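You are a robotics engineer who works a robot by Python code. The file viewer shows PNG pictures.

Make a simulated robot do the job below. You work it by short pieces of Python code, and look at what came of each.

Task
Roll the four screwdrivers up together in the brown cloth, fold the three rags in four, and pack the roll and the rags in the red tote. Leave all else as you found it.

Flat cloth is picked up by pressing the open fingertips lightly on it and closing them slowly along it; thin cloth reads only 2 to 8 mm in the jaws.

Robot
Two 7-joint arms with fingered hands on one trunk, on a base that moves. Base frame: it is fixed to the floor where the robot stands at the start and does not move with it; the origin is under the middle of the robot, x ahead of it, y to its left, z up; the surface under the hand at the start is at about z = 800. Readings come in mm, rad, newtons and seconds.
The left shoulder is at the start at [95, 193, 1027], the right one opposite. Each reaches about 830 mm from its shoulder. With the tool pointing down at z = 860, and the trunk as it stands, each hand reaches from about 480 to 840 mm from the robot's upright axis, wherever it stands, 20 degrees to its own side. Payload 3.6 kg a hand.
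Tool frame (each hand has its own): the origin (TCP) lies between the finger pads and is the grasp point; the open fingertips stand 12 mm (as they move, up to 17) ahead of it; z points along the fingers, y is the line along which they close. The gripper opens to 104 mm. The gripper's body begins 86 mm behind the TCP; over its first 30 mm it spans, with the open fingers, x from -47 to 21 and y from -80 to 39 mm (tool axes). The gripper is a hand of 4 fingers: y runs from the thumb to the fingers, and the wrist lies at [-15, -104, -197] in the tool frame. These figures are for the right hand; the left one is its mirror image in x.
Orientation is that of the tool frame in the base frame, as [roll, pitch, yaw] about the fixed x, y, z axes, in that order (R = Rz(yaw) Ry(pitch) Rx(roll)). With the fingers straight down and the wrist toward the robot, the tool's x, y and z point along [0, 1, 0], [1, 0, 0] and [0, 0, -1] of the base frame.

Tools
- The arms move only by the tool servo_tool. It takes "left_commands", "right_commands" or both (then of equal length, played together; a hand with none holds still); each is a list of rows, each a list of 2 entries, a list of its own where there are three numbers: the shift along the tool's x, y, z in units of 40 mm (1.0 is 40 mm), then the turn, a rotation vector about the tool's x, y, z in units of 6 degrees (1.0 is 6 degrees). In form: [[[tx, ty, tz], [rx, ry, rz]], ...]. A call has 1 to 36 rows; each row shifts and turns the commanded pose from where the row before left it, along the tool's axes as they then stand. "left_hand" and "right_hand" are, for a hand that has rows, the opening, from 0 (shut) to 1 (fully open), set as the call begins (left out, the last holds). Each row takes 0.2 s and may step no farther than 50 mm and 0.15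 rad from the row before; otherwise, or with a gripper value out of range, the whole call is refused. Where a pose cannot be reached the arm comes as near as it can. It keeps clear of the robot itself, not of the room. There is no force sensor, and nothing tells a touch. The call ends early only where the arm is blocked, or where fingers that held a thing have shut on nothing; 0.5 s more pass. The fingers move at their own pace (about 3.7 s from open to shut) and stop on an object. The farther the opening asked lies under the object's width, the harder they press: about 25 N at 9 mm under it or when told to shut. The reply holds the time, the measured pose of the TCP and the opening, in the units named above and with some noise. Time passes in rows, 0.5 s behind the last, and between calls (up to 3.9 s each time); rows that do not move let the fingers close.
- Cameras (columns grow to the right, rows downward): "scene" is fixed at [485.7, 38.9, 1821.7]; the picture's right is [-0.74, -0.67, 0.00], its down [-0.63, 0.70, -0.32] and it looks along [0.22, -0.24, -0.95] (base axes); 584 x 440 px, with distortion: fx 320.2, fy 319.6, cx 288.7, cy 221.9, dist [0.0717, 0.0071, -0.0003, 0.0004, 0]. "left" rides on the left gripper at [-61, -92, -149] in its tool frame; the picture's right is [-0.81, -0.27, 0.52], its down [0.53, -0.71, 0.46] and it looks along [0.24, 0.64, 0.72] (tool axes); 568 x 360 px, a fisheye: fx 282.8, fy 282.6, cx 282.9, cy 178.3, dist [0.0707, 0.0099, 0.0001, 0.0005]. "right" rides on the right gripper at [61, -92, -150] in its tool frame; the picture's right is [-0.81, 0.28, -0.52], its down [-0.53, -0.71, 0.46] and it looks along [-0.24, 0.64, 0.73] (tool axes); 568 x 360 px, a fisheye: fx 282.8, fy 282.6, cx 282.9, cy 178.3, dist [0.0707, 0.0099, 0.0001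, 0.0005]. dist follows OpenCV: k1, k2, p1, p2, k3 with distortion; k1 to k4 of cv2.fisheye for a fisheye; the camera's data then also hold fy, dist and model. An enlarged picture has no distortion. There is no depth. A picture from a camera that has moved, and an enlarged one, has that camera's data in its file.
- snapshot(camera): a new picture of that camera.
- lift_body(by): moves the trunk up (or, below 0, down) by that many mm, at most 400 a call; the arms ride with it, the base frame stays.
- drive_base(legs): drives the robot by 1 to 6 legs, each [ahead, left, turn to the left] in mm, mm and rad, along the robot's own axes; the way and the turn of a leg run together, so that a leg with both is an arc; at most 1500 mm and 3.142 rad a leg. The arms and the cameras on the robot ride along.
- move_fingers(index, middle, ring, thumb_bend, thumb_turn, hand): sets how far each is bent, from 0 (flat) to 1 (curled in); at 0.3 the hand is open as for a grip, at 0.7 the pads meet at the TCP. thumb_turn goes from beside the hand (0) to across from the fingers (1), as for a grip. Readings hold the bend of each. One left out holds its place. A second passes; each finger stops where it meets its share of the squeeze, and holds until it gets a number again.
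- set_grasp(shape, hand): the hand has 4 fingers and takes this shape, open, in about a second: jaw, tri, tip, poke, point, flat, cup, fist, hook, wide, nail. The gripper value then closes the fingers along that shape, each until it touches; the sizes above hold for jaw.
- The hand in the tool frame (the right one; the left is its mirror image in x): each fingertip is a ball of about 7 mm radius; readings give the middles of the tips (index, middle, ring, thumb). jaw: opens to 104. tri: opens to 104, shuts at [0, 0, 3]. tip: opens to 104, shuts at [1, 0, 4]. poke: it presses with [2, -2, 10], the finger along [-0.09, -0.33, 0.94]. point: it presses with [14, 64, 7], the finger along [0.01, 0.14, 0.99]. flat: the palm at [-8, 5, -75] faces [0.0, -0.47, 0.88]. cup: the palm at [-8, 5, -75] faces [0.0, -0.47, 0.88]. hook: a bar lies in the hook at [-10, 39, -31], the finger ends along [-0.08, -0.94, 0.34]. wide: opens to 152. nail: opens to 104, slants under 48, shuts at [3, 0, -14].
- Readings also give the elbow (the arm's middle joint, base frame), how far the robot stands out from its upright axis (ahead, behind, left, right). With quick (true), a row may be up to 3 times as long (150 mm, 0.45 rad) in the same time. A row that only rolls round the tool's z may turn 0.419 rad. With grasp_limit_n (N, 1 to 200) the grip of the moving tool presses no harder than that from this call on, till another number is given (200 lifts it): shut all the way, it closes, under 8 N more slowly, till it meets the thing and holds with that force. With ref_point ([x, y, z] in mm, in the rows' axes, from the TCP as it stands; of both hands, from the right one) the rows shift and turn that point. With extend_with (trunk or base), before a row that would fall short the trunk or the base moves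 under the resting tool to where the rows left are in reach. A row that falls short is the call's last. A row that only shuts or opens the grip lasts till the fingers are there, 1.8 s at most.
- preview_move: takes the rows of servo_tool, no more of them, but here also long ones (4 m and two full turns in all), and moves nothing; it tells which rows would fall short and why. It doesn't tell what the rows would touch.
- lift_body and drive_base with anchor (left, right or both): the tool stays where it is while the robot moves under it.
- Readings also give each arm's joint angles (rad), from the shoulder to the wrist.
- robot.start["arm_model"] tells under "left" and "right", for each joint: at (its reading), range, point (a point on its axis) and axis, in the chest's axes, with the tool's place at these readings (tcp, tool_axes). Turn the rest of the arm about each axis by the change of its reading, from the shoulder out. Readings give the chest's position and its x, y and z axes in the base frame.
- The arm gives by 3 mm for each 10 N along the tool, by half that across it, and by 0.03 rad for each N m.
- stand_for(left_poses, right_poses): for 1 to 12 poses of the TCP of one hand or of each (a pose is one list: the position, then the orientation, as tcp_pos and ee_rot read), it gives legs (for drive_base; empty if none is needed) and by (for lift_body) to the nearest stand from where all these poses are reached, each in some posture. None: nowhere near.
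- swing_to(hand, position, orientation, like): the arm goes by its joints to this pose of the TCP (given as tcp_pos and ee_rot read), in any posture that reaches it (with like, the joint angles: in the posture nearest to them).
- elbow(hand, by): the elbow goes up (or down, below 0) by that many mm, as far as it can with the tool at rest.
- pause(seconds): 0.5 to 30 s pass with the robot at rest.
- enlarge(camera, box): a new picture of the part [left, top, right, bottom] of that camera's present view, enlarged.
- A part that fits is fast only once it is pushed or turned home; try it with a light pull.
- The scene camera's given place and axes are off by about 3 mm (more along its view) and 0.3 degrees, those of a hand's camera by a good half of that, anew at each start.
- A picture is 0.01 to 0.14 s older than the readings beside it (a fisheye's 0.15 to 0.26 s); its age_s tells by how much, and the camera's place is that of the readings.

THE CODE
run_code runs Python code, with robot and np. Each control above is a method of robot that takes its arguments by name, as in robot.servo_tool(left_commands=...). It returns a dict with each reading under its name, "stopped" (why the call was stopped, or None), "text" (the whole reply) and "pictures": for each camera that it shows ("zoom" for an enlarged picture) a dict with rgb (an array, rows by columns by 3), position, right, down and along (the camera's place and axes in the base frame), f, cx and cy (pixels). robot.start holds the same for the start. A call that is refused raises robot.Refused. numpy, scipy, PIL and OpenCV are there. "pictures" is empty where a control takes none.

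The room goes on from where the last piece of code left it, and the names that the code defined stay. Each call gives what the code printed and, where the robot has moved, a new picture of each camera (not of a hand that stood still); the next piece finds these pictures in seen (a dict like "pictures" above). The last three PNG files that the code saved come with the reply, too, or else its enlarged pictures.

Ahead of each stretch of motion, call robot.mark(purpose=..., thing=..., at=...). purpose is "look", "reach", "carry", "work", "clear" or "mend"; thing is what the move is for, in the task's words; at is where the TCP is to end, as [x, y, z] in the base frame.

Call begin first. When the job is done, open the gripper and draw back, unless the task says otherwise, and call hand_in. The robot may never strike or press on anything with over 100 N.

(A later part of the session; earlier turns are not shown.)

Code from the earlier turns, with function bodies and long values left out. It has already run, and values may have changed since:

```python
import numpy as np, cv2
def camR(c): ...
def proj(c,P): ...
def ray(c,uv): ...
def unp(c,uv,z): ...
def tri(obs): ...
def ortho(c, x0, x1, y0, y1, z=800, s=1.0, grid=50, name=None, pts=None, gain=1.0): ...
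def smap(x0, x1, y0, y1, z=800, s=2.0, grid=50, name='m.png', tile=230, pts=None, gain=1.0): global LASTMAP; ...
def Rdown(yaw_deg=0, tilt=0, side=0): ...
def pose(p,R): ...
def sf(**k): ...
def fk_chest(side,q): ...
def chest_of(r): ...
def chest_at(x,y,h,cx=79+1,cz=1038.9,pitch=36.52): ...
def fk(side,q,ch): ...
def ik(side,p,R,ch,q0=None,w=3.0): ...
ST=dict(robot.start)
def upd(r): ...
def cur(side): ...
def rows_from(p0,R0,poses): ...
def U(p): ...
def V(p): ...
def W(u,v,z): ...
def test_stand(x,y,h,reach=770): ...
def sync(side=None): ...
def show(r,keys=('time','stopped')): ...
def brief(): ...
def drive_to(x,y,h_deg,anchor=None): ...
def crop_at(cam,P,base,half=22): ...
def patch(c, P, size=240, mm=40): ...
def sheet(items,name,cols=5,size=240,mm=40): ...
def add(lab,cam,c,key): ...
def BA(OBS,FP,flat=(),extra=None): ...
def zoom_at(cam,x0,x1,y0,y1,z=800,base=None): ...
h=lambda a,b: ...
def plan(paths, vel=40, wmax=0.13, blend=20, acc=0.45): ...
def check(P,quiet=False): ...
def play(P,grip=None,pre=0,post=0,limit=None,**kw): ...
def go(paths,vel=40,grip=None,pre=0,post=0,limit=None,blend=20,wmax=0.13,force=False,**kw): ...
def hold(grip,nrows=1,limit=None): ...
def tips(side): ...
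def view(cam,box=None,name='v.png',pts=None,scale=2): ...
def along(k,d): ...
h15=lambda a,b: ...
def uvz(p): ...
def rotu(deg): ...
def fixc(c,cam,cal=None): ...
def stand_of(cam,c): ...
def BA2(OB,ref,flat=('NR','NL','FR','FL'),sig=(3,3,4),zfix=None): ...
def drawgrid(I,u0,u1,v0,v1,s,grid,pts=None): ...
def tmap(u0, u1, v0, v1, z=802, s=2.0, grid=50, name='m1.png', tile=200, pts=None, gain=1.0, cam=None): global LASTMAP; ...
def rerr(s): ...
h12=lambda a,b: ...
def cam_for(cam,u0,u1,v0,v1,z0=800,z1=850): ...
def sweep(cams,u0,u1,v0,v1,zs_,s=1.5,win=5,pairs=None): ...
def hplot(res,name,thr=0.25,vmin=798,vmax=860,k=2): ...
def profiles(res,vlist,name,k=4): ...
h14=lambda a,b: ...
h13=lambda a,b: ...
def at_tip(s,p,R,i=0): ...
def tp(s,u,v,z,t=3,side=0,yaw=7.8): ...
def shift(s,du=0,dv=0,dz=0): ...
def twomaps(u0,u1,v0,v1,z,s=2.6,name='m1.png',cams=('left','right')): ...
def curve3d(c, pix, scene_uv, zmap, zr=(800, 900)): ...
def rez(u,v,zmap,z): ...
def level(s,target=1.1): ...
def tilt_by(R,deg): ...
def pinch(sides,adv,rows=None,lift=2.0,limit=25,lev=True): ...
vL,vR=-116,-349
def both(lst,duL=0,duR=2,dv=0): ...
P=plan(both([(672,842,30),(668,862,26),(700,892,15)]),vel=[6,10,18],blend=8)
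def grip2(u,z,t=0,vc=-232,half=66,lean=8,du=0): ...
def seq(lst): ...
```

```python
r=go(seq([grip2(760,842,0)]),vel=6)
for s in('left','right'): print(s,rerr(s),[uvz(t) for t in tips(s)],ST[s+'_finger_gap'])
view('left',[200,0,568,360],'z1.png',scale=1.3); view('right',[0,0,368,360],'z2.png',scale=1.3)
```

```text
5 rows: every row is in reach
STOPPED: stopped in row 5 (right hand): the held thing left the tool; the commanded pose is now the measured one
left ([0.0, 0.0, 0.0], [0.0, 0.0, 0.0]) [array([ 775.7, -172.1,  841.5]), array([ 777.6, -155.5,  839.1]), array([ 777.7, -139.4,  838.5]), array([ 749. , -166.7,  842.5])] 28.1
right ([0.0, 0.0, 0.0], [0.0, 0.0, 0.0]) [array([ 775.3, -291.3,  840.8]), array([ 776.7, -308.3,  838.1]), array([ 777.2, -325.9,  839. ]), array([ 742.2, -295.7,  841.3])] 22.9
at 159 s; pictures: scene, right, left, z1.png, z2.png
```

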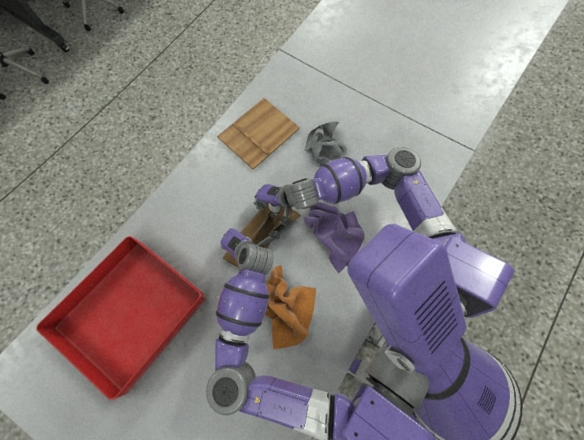

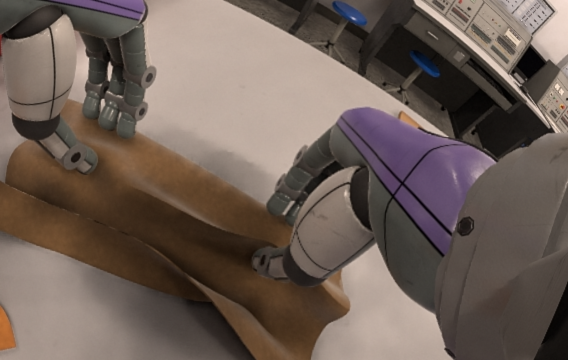

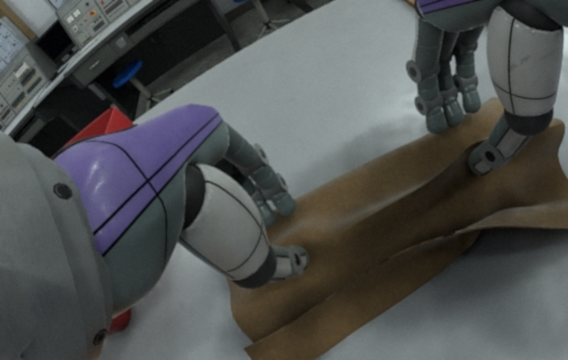

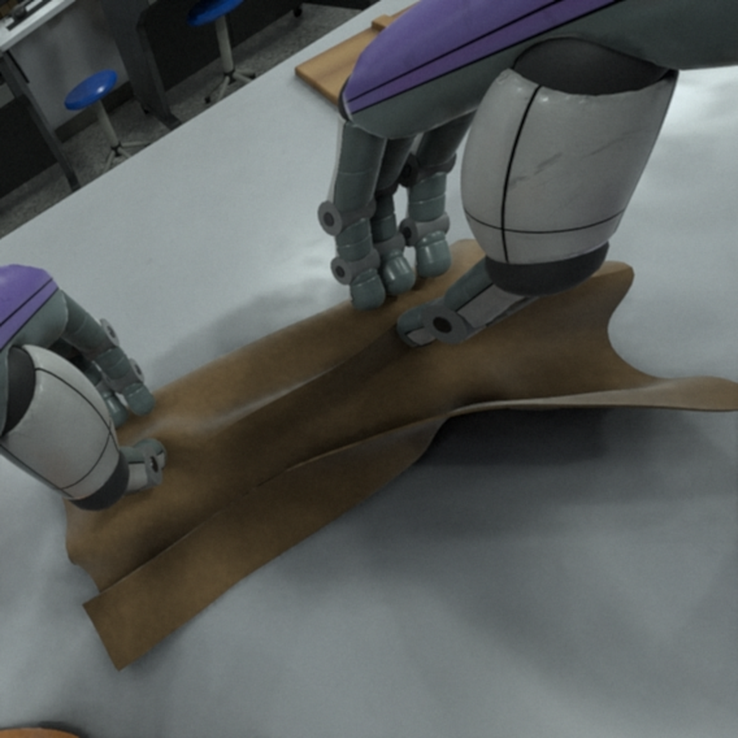

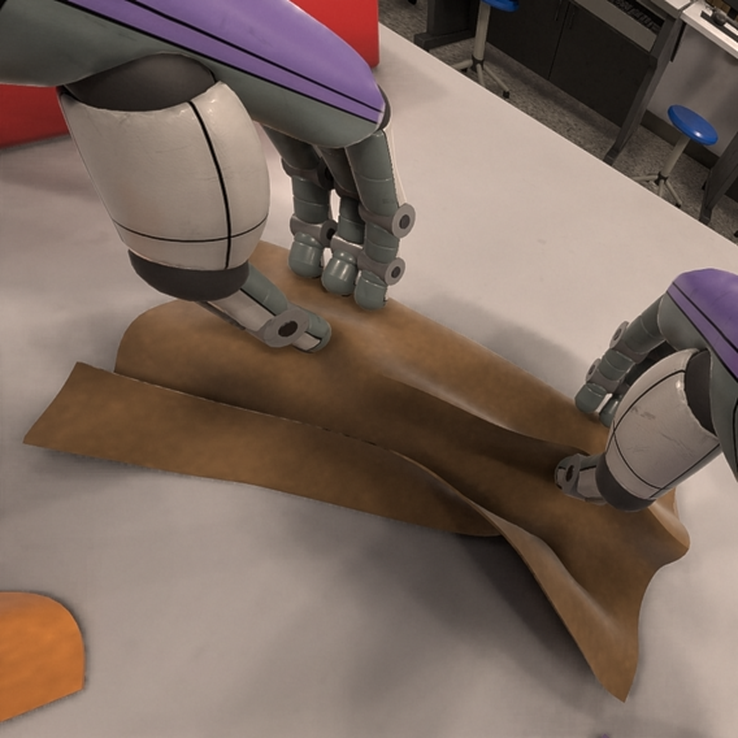

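```python
robot.mark(purpose='mend',thing='brown cloth roll',at=list(W(750,-298,880)))
P=plan(seq([grip2(756,843,0),grip2(752,850,0),grip2(745,885,0,half=85,lean=0)]),vel=[2,4,16],blend=6); check(P)
r=play(P,grip={'left':1.0,'right':1.0},limit=25)
tmap(620,900,-430,-30,815,2.5,25,'m1.png'); view('left',[200,0,568,360],'z1.png',scale=1.3); view('right',[0,0,368,360],'z2.png',scale=1.3)
```

```text
7 rows: every row is in reach
at 161 s; pictures: scene, right, left, m1.png, z1.png, z2.png
```

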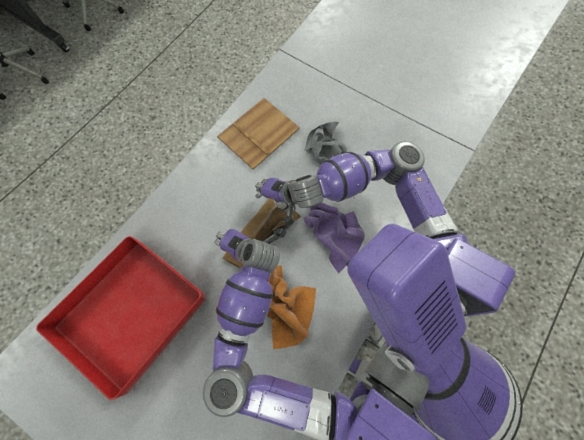

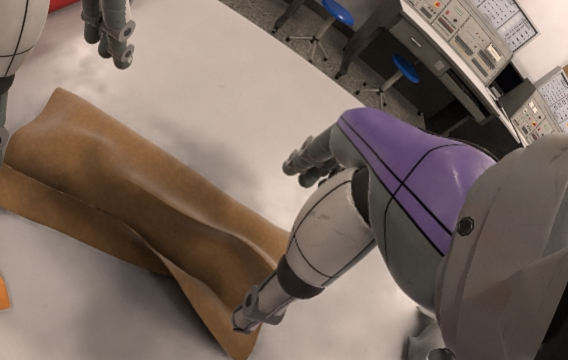

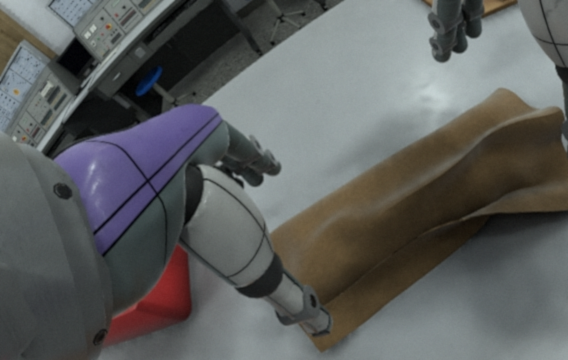

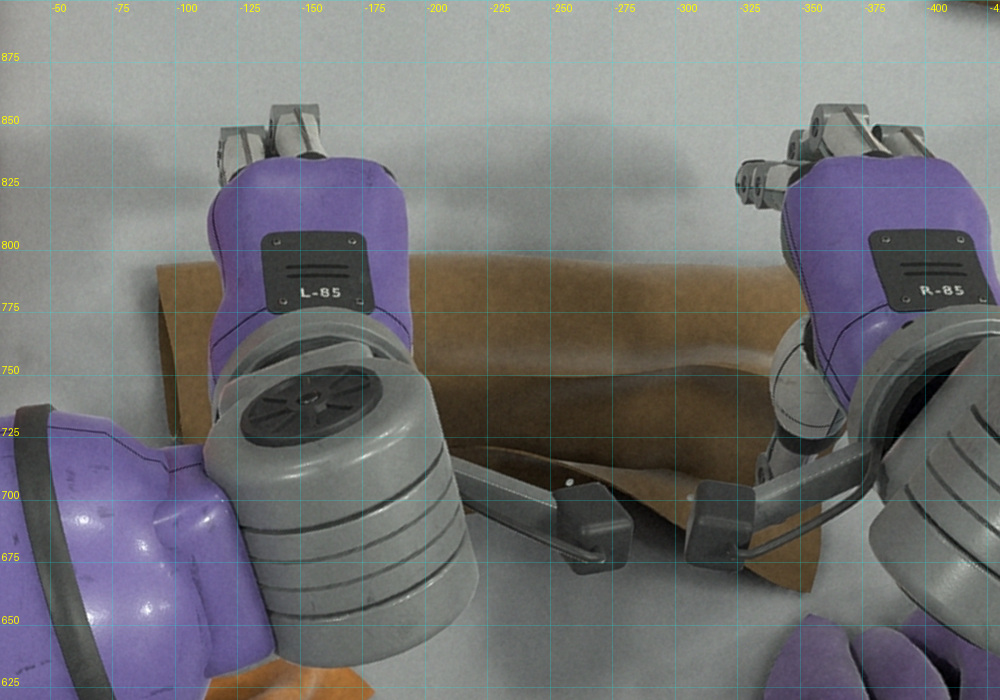

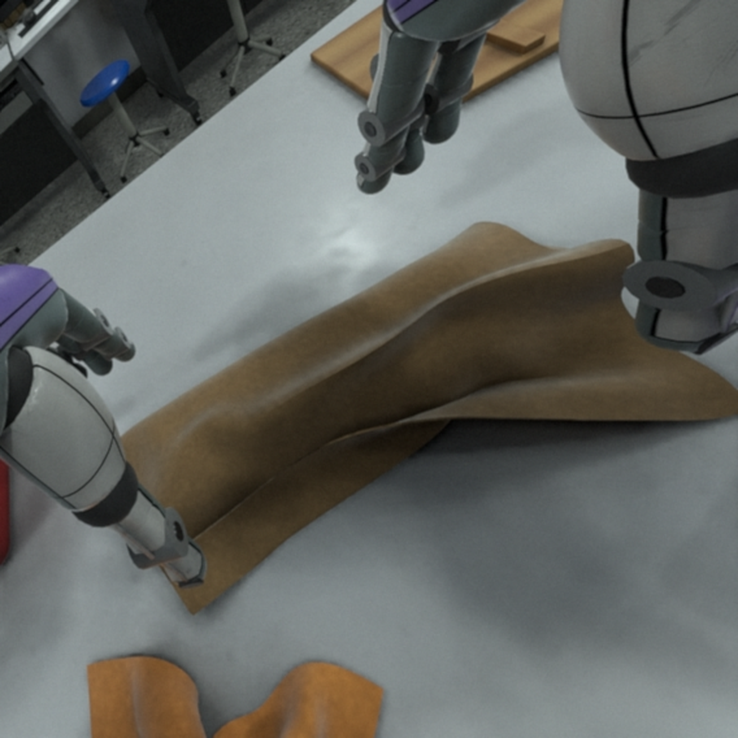

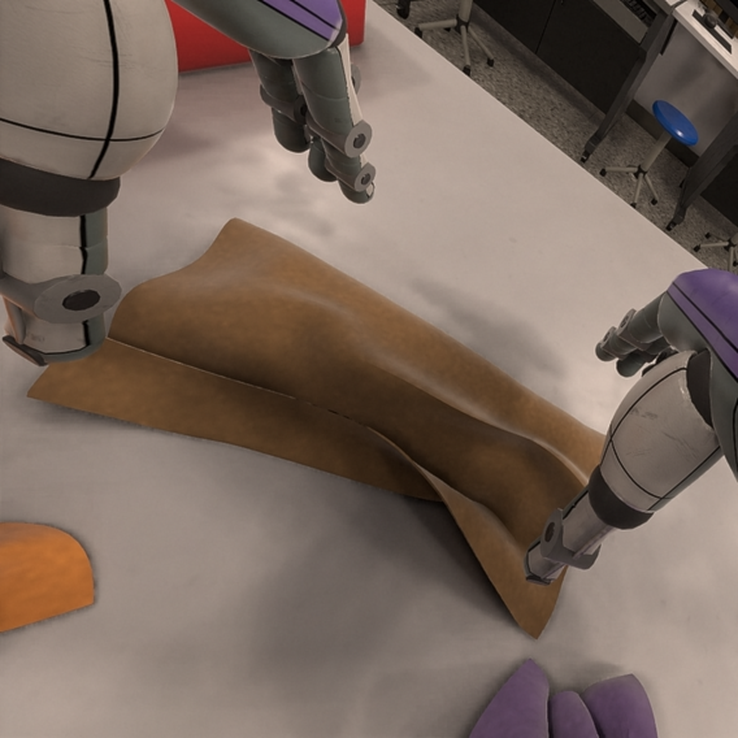

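```python
import inspect
brief()
```

```text
left p [757.9 -44.1 885.1] uv 744.9 -146.6 err [-0.2  0.4  0.1] rot 0.15 gap 98.3 q [2.149, 0.478, -1.33, 1.785, 0.944, -1.592, 1.232] el [516.9, 205.0, 1019.0]
right p [ 780.7 -212.8  885.1] uv 744.6 -316.8 err [-0.4  0.2  0.1] rot 0.24 gap 98.3 q [2.154, 0.775, -1.332, 1.881, 1.028, -1.464, 1.07] el [558.0, -497.1, 1023.0]
t 161.0 base [173.3, -151.5, 0.127] chest [251.9, -142.1, 1041.1]
at 161 s; pictures: none, as the robot has not moved
```

```python
I=tmap(400,1150,-800,450,z=802,s=0.9,grid=100,name='m1.png')
cL=view('left',name='vl.png'); cR=view('right',name='vr.png')
```

```text
at 161 s; pictures: m1.png, vl.png, vr.png
```

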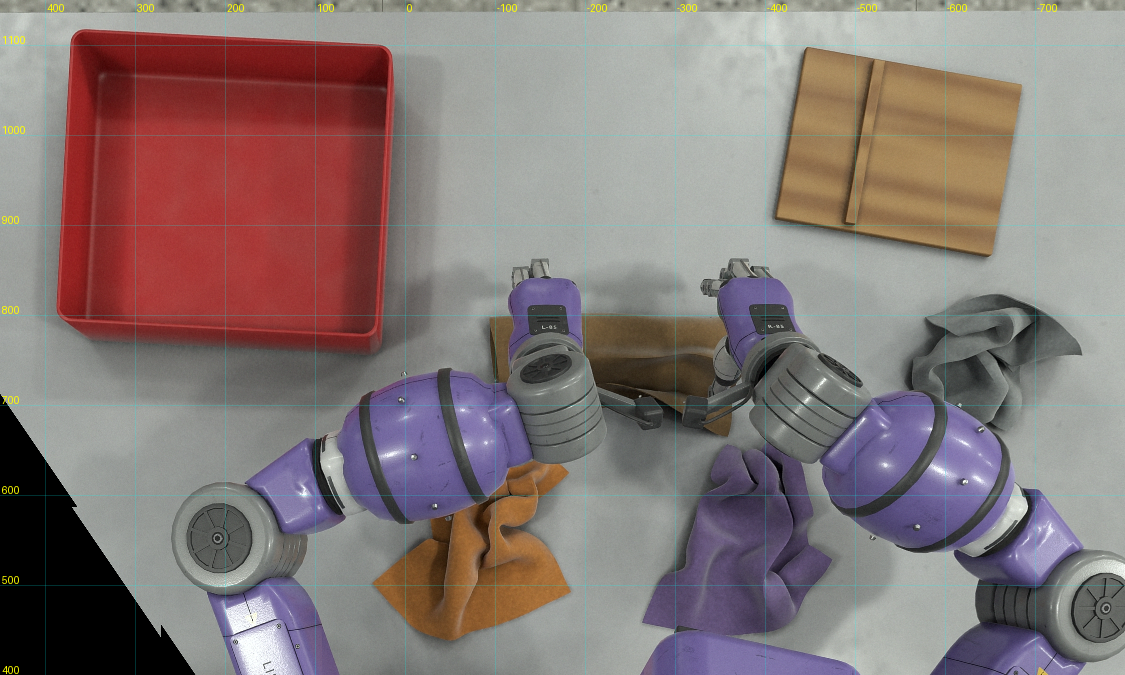

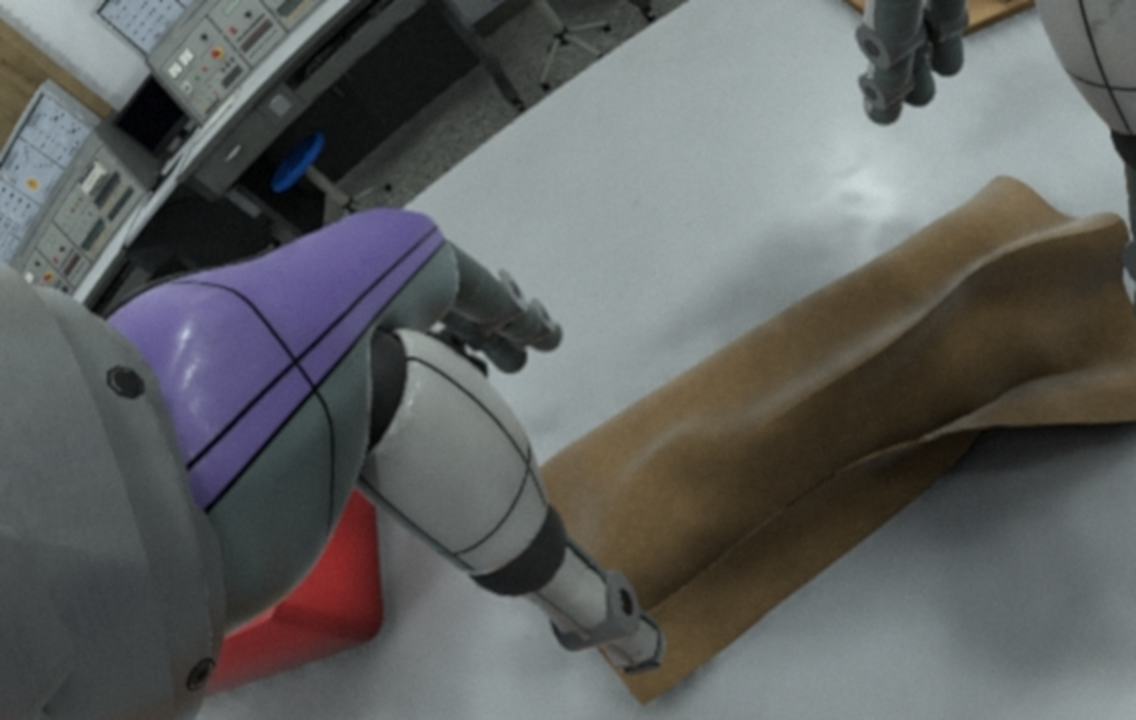

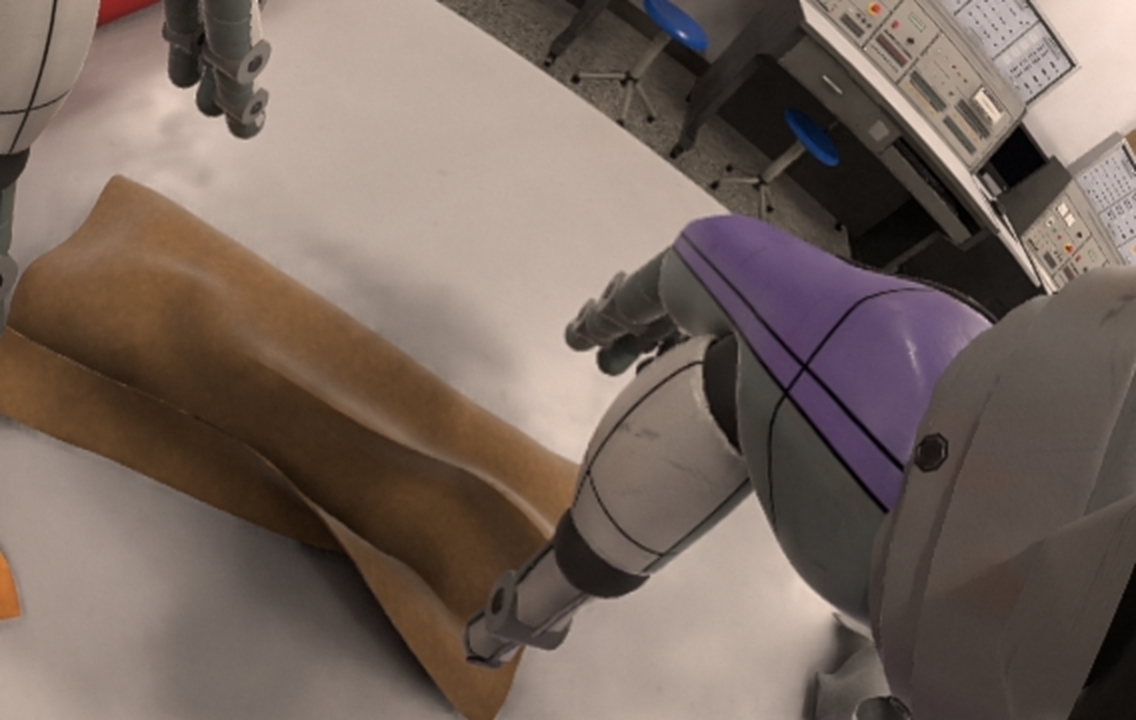

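```python
I1=tmap(620,840,-400,-60,z=804,s=3.2,grid=20,name='m1.png',tile=400)
I2=tmap(620,840,-400,-60,z=804,s=3.2,grid=20,name='m2.png',cam=cL,gain=1.5)
I3=tmap(620,840,-400,-60,z=804,s=3.2,grid=20,name='m3.png',cam=cR,gain=1.3)
print(ST['left_fingertips'],ST['right_fingertips'])
```

```text
[[-5.8, 57.0, 2.6], [10.3, 58.4, 4.7], [27.3, 60.2, 0.9], [0.3, -59.5, 2.4]] [[6.1, 58.8, 3.0], [-11.8, 59.1, 4.8], [-27.0, 59.4, 0.2], [-0.1, -59.2, 1.5]]
at 161 s; pictures: m1.png, m2.png, m3.png
```

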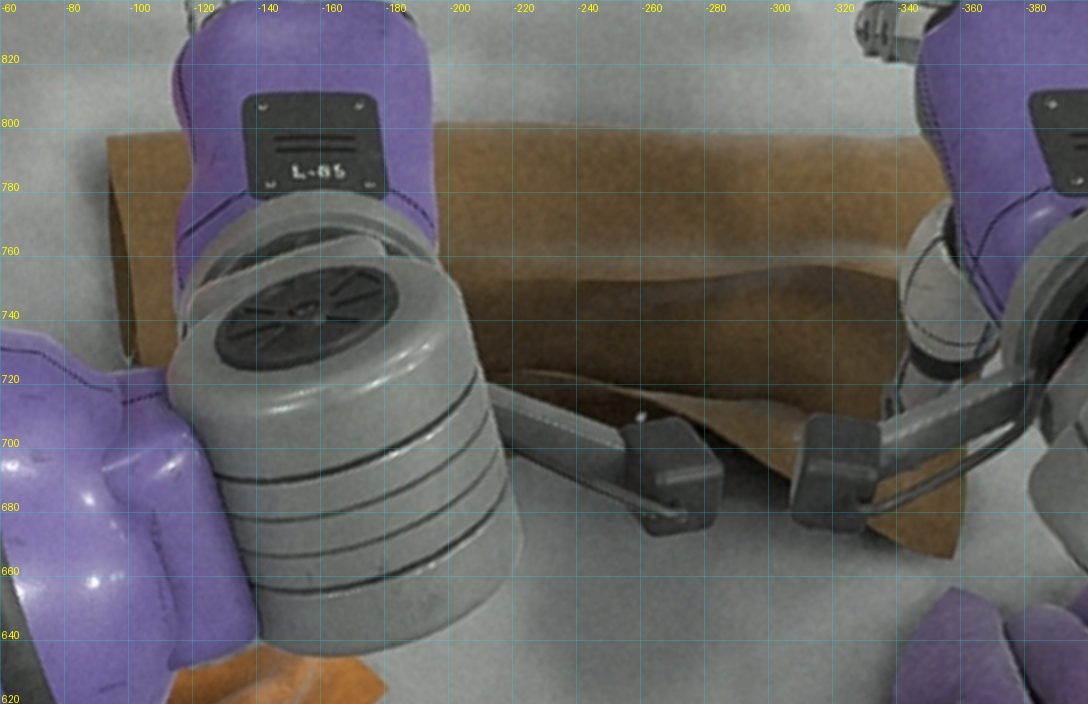

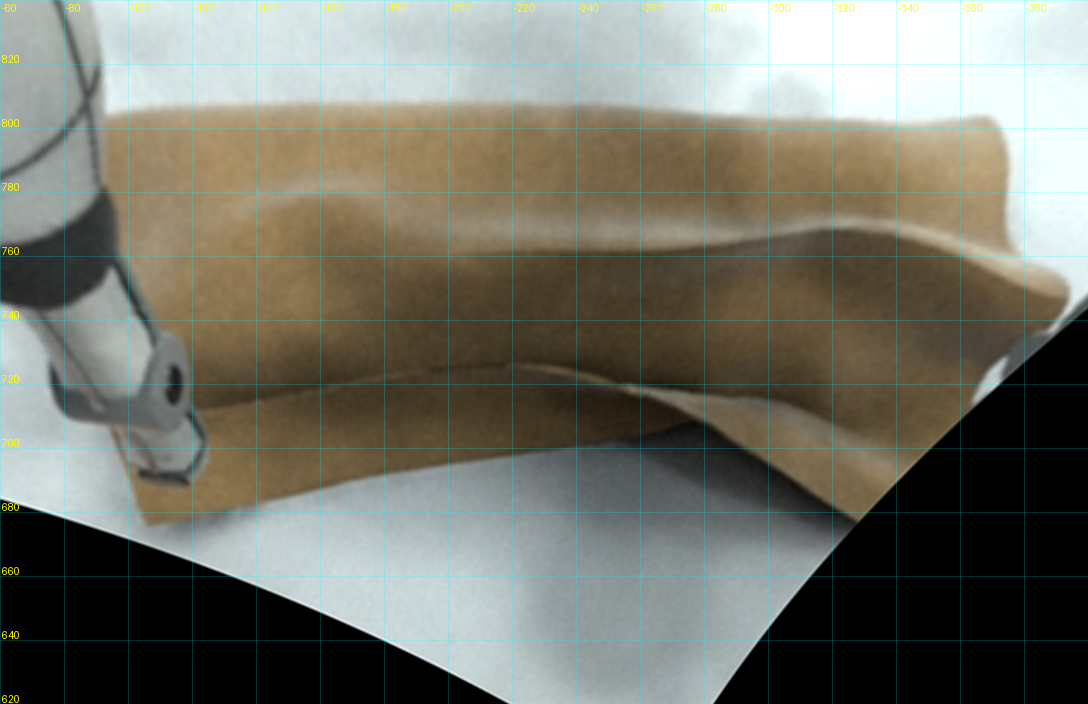

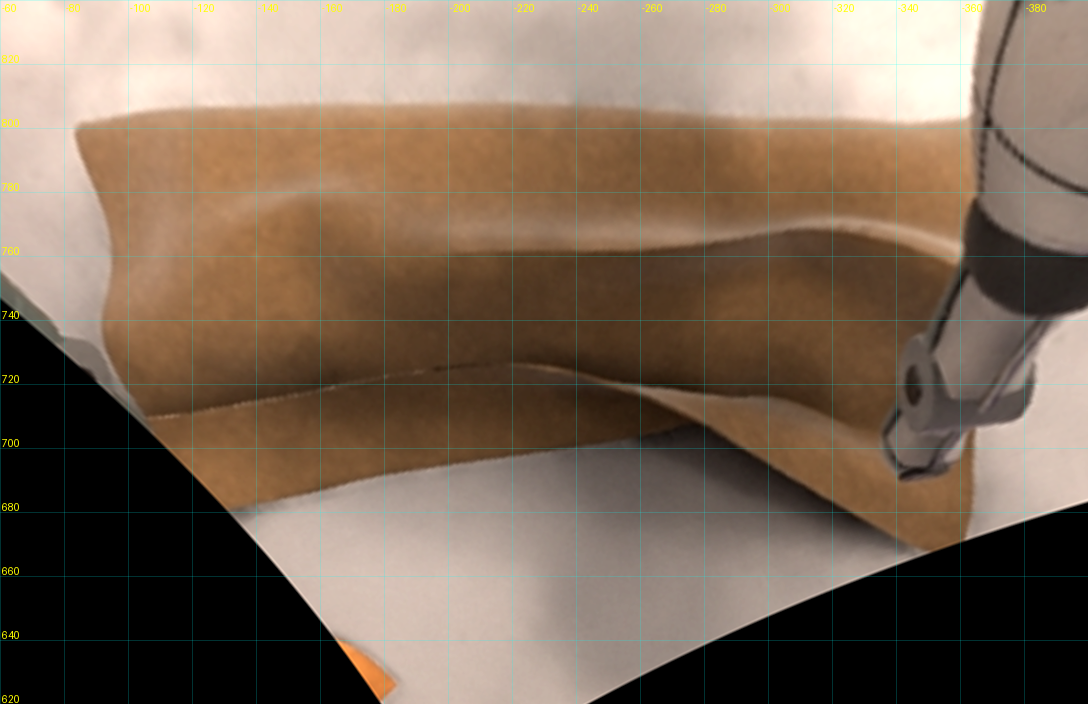

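```python
THB=np.array([0,-59.4,2.0])
def th(u,v,z,t=18,yaw=7.8,side=0):
    R=Rdown(yaw,t,side); return (W(u,v,z)-R@THB,R)
robot.mark(purpose='work',thing='brown cloth',at=[float(x) for x in th(677,-315,807)[0]])
Rr=(W(745,-505,900),Rdown(7.8,5))
path={'left':[th(710,-312,850),th(712,-315,815),th(712,-315,806.8),th(677,-315,806.8)],'right':[Rr]*4}
P=plan(path,[40,25,8,10],0.13,6)
print(check(P),len(P['left']))
if check(P):
    play(P); brief(); print(tips('left').round(1), uvz(tips('left')[3]))
    cR=view('right',name='vr.png'); cL=view('left',name='vl.png')
    I3=tmap(620,840,-400,-60,z=804,s=3.2,grid=20,name='m3.png',cam=cL,gain=1.5)
```

```text
12 rows: every row is in reach
True 12
12 rows: every row is in reach
left p [ 768.4 -212.3  827.7] uv 732.5 -314.6 err [-0.4  0.3  0.6] rot 0.24 gap 100.9 q [2.068, 0.012, -1.569, 1.621, 0.478, -1.616, 1.593] el [554.0, 65.0, 985.0]
right p [ 806.4 -399.3  900.5] uv 744.7 -505.0 err [-0.2 -0.1  0.5] rot 0.13 gap 98.3 q [2.115, 1.223, -1.267, 1.829, 1.178, -1.18, 0.635] el [459.0, -596.0, 1025.0]
t 163.8 base [173.3, -151.5, 0.127] chest [252.0, -142.1, 1040.3]
[[ 823.7 -210.5  842.6]
 [ 823.5 -194.2  841.1]
 [ 821.7 -177.3  845.2]
 [ 712.8 -220.2  808.1]] [ 676.3 -314.9  808.1]
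at 164 s; pictures: scene, right, left, vr.png, vl.png, m3.png
```

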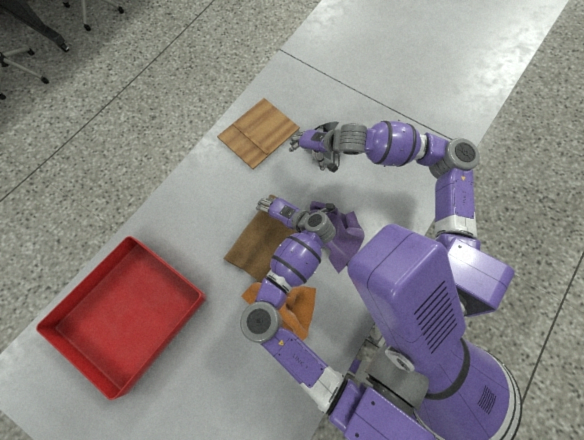

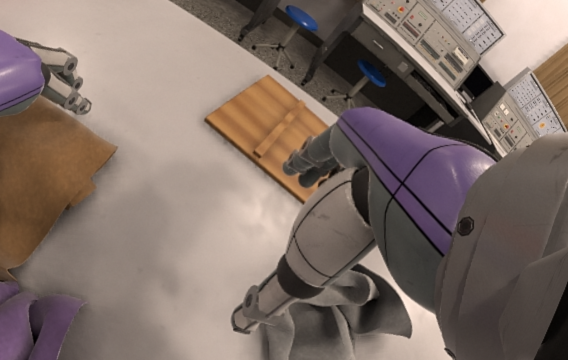

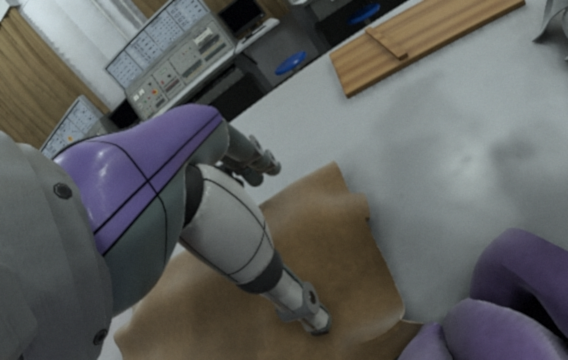

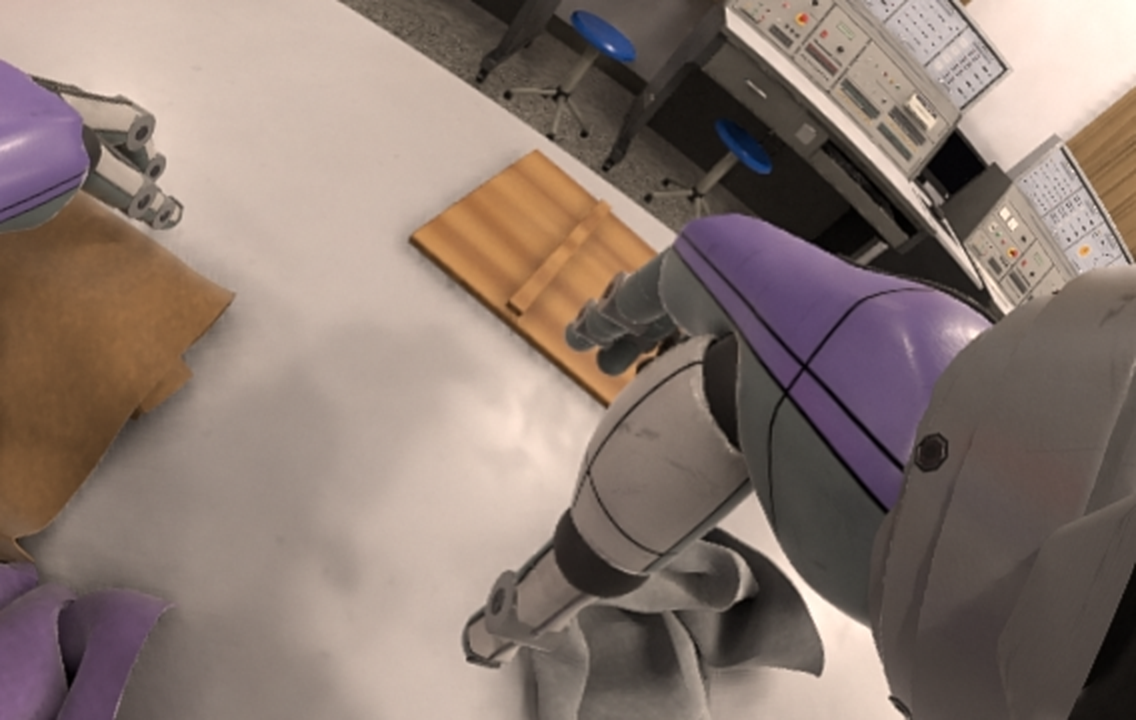

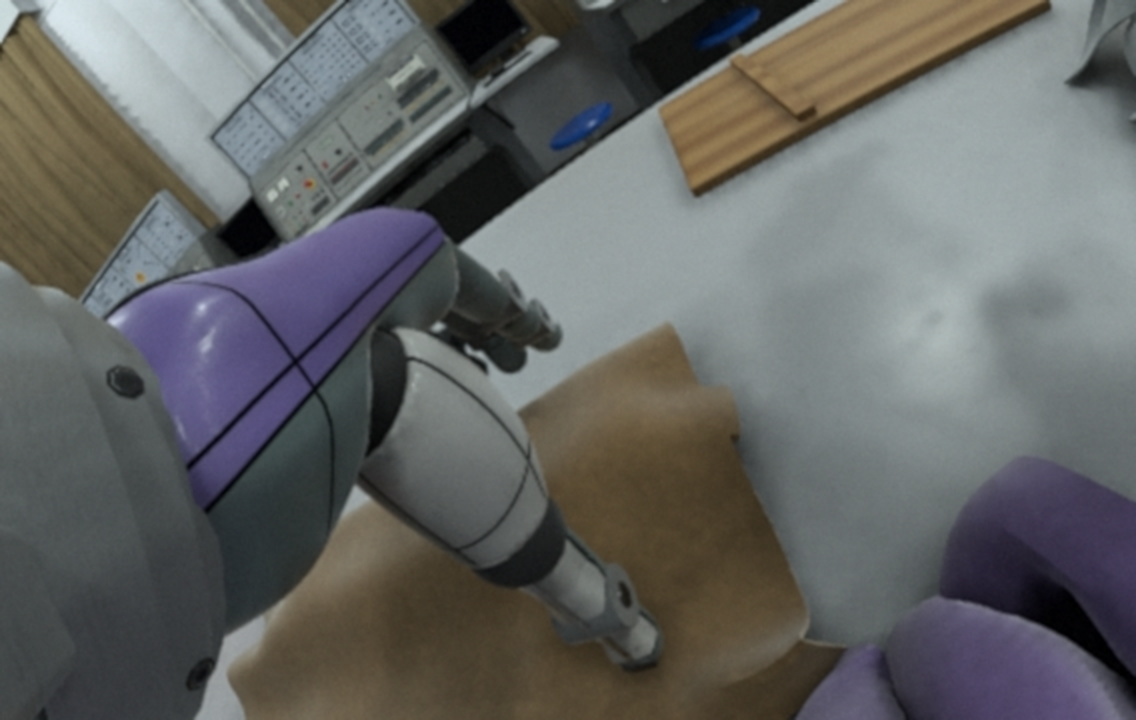

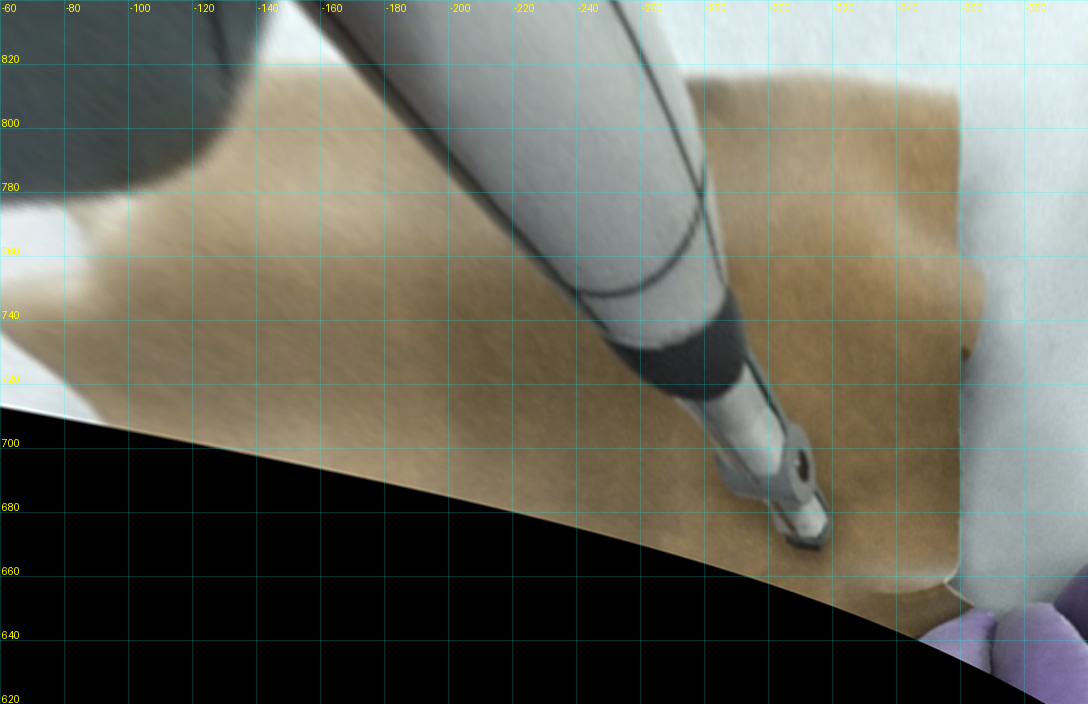

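```python
I1=tmap(600,840,-400,-60,z=804,s=3.2,grid=20,name='m1.png',tile=400,gain=1.3)
```

```text
at 164 s; pictures: m1.png
```

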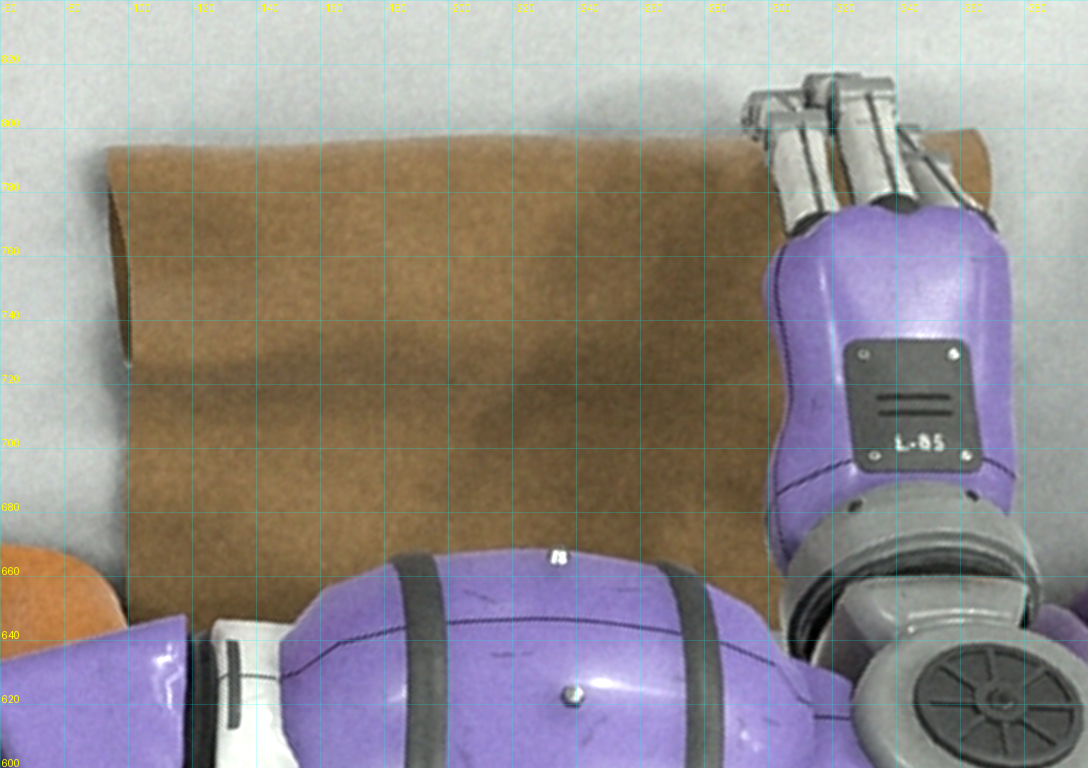

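```python
robot.mark(purpose='reach',thing='brown cloth roll',at=[float(x) for x in W(758,-234,812)])
g1=grip2(758,866,1.5,vc=-234); g2=grip2(758,812.3,1.5,vc=-234)
path={'left':[(W(740,-305,858),Rdown(7.8,14,-1)),g1['left'],g2['left']],'right':[(W(747,-485,895),Rdown(7.8,5,1)),g1['right'],g2['right']]}
P=plan(path,[25,35,15],0.13,14)
print(check(P),len(P['left']))
for a,b in zip(P['left'],P['right']):
    ca=a[0]+a[1]@np.array([-61,-92,-149]); cb=b[0]+b[1]@np.array([61,-92,-150]); print(uvz(a[0]),uvz(b[0]),round(np.linalg.norm(ca-cb)))
```

```text
12 rows: every row is in reach
True 12
[ 735.1 -311.9  836.8] [ 745.6 -498.7  898.4] 115
[ 739.9 -303.1  856.1] [ 747.1 -482.9  894.8] 90
[ 743.2 -280.6  859.4] [ 749.  -452.   889.8] 80
[ 746.3 -256.9  860.8] [ 750.9 -420.1  884.8] 72
[ 749.4 -233.3  862.2] [ 752.8 -388.2  879.8] 65
[ 752.5 -209.7  863.6] [ 754.7 -356.3  874.8] 59
[ 755.6 -186.1  864.9] [ 756.5 -324.4  869.8] 55
[ 757.8 -169.8  862.8] [ 757.9 -302.4  863.2] 53
[ 758.  -168.   849.9] [ 758.  -300.   849.9] 53
[ 758. -168.  836.] [ 758. -300.  836.] 53
[ 758.  -168.   822.2] [ 758.  -300.   822.2] 53
[ 758.  -168.   812.3] [ 758.  -300.   812.3] 53
at 164 s; pictures: scene
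```

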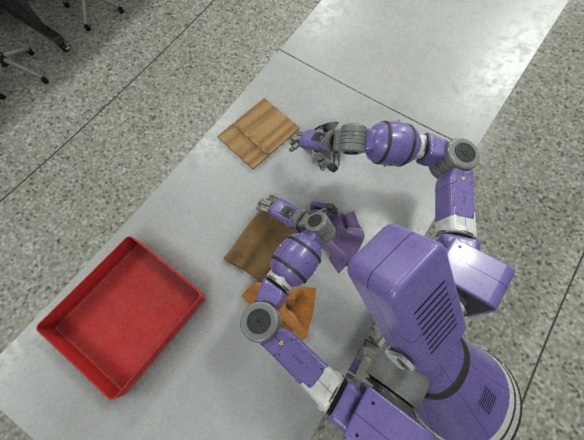

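```python
play(P,grip={'left':0.88,'right':0.88}); brief()
for s in('left','right'): print(s,[uvz(t) for t in tips(s)])
cL=view('left',name='vl.png'); cR=view('right',name='vr.png')
```

```text
left p [773.2 -63.4 812.9] uv 757.4 -167.7 err [-0.6  0.2  0.6] rot 0.16 gap 91.9 q [1.991, 0.496, -1.377, 1.77, 0.798, -1.374, 1.326] el [509.0, 208.0, 973.0]
right p [ 792.1 -193.8  812.5] uv 758.5 -299.5 err [0.4 0.6 0.2] rot 0.19 gap 90.5 q [1.986, 0.796, -1.368, 1.859, 0.899, -1.218, 1.154] el [550.0, -503.0, 982.0]
t 167.4 base [173.3, -151.5, 0.127] chest [251.9, -142.1, 1040.5]
left [array([ 811. , -173.2,  810.8]), array([ 810. , -157.4,  809.2]), array([ 810.4, -139.6,  810.2]), array([ 702.9, -168.1,  808.4])]
right [array([ 811.8, -293.5,  810.6]), array([ 811.4, -309.8,  808.3]), array([ 811.3, -327.1,  810.9]), array([ 704.8, -298.9,  808.1])]
at 167 s; pictures: scene, right, left, vl.png, vr.png
```

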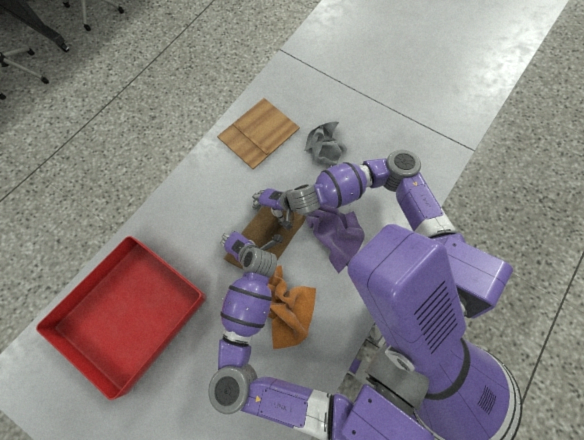

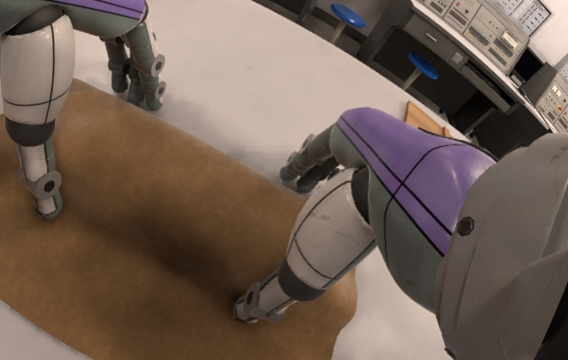

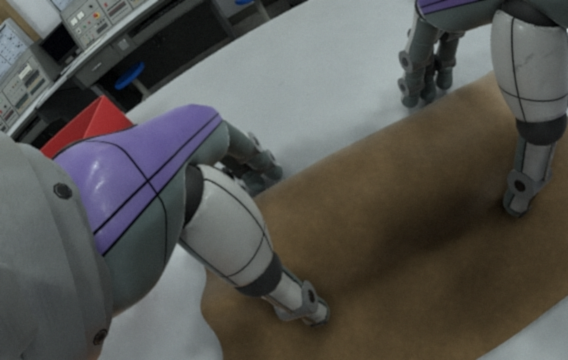

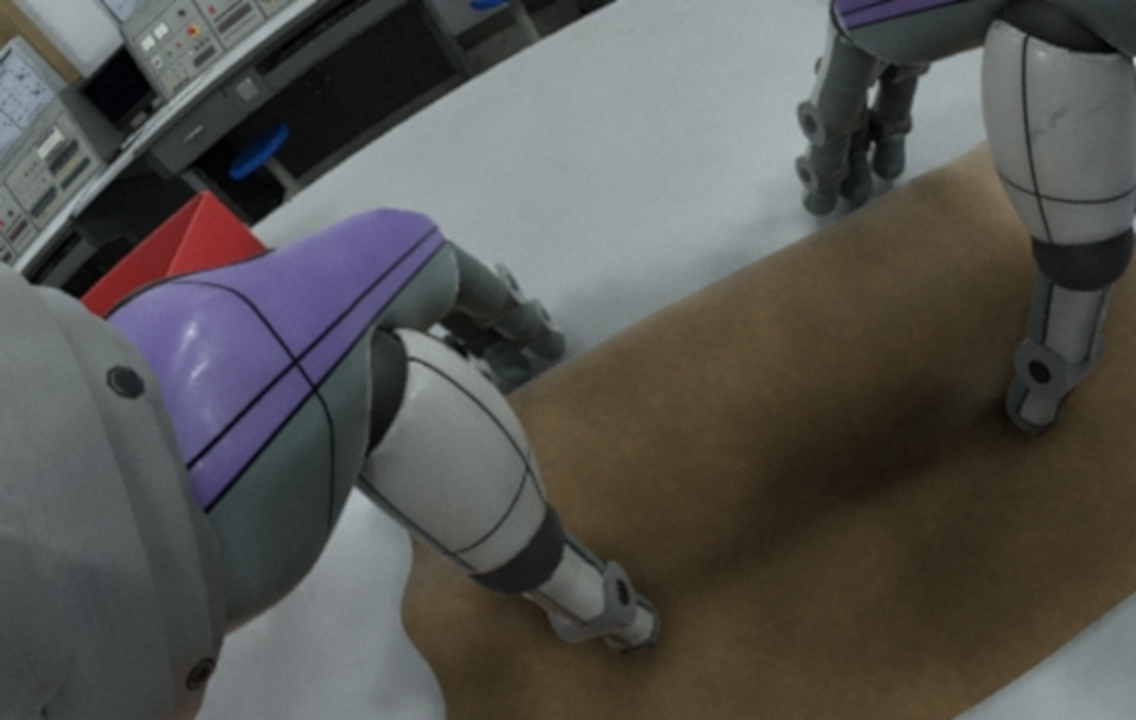

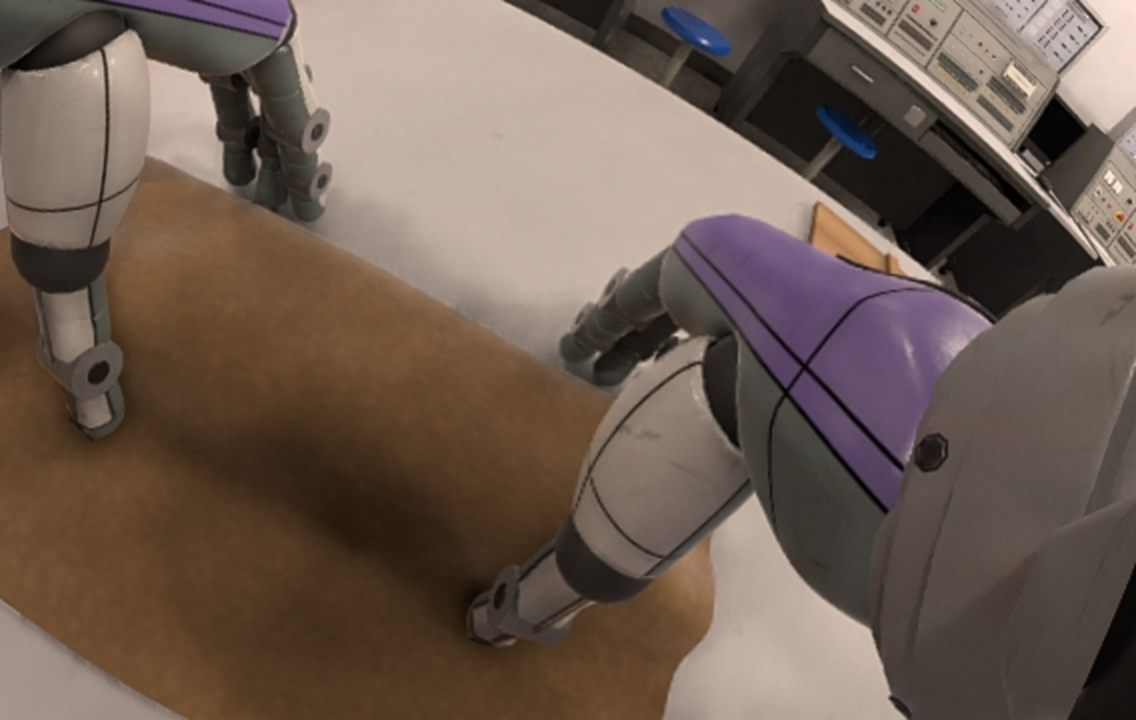

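```python
g=grip2(758,811.6,0.2,vc=-234)
r=play({s:[g[s]]*11 for s in g},grip={'left':0,'right':0},limit=18); brief()
for s in('left','right'): print(s,ST[s+'_bend'],[uvz(t) for t in tips(s)])
cL=view('left',name='vl.png'); cR=view('right',name='vr.png')
I1=tmap(600,840,-400,-60,z=812,s=3.2,grid=20,name='m1.png',tile=400,gain=1.3)
```

```text
left p [774.6 -63.5 813.4] uv 758.8 -168.0 err [0.8 0.1 1.8] rot 0.52 gap 60.3 q [1.995, 0.489, -1.372, 1.752, 0.815, -1.372, 1.312] el [510.0, 207.0, 973.0]
right p [ 792.5 -193.7  813.3] uv 758.9 -299.5 err [0.8 0.7 1.7] rot 0.64 gap 57.1 q [1.99, 0.792, -1.365, 1.847, 0.92, -1.22, 1.141] el [551.0, -502.0, 983.0]
t 170.1 base [173.3, -151.5, 0.127] chest [251.8, -142.1, 1040.5]
left [0.47, 0.5, 0.63, 0.46, 0.99] [array([ 796.3, -175. ,  811. ]), array([ 791.7, -156.8,  808.4]), array([ 776. , -140.7,  810.2]), array([ 716.4, -168.6,  810. ])]
right [0.55, 0.53, 0.6, 0.43, 0.99] [array([ 785.3, -293.7,  810.9]), array([ 789.4, -310.6,  808.7]), array([ 778.7, -326.5,  808.1]), array([ 711.5, -299.3,  809.5])]
at 171 s; pictures: scene, right, left, vl.png, vr.png, m1.png
```

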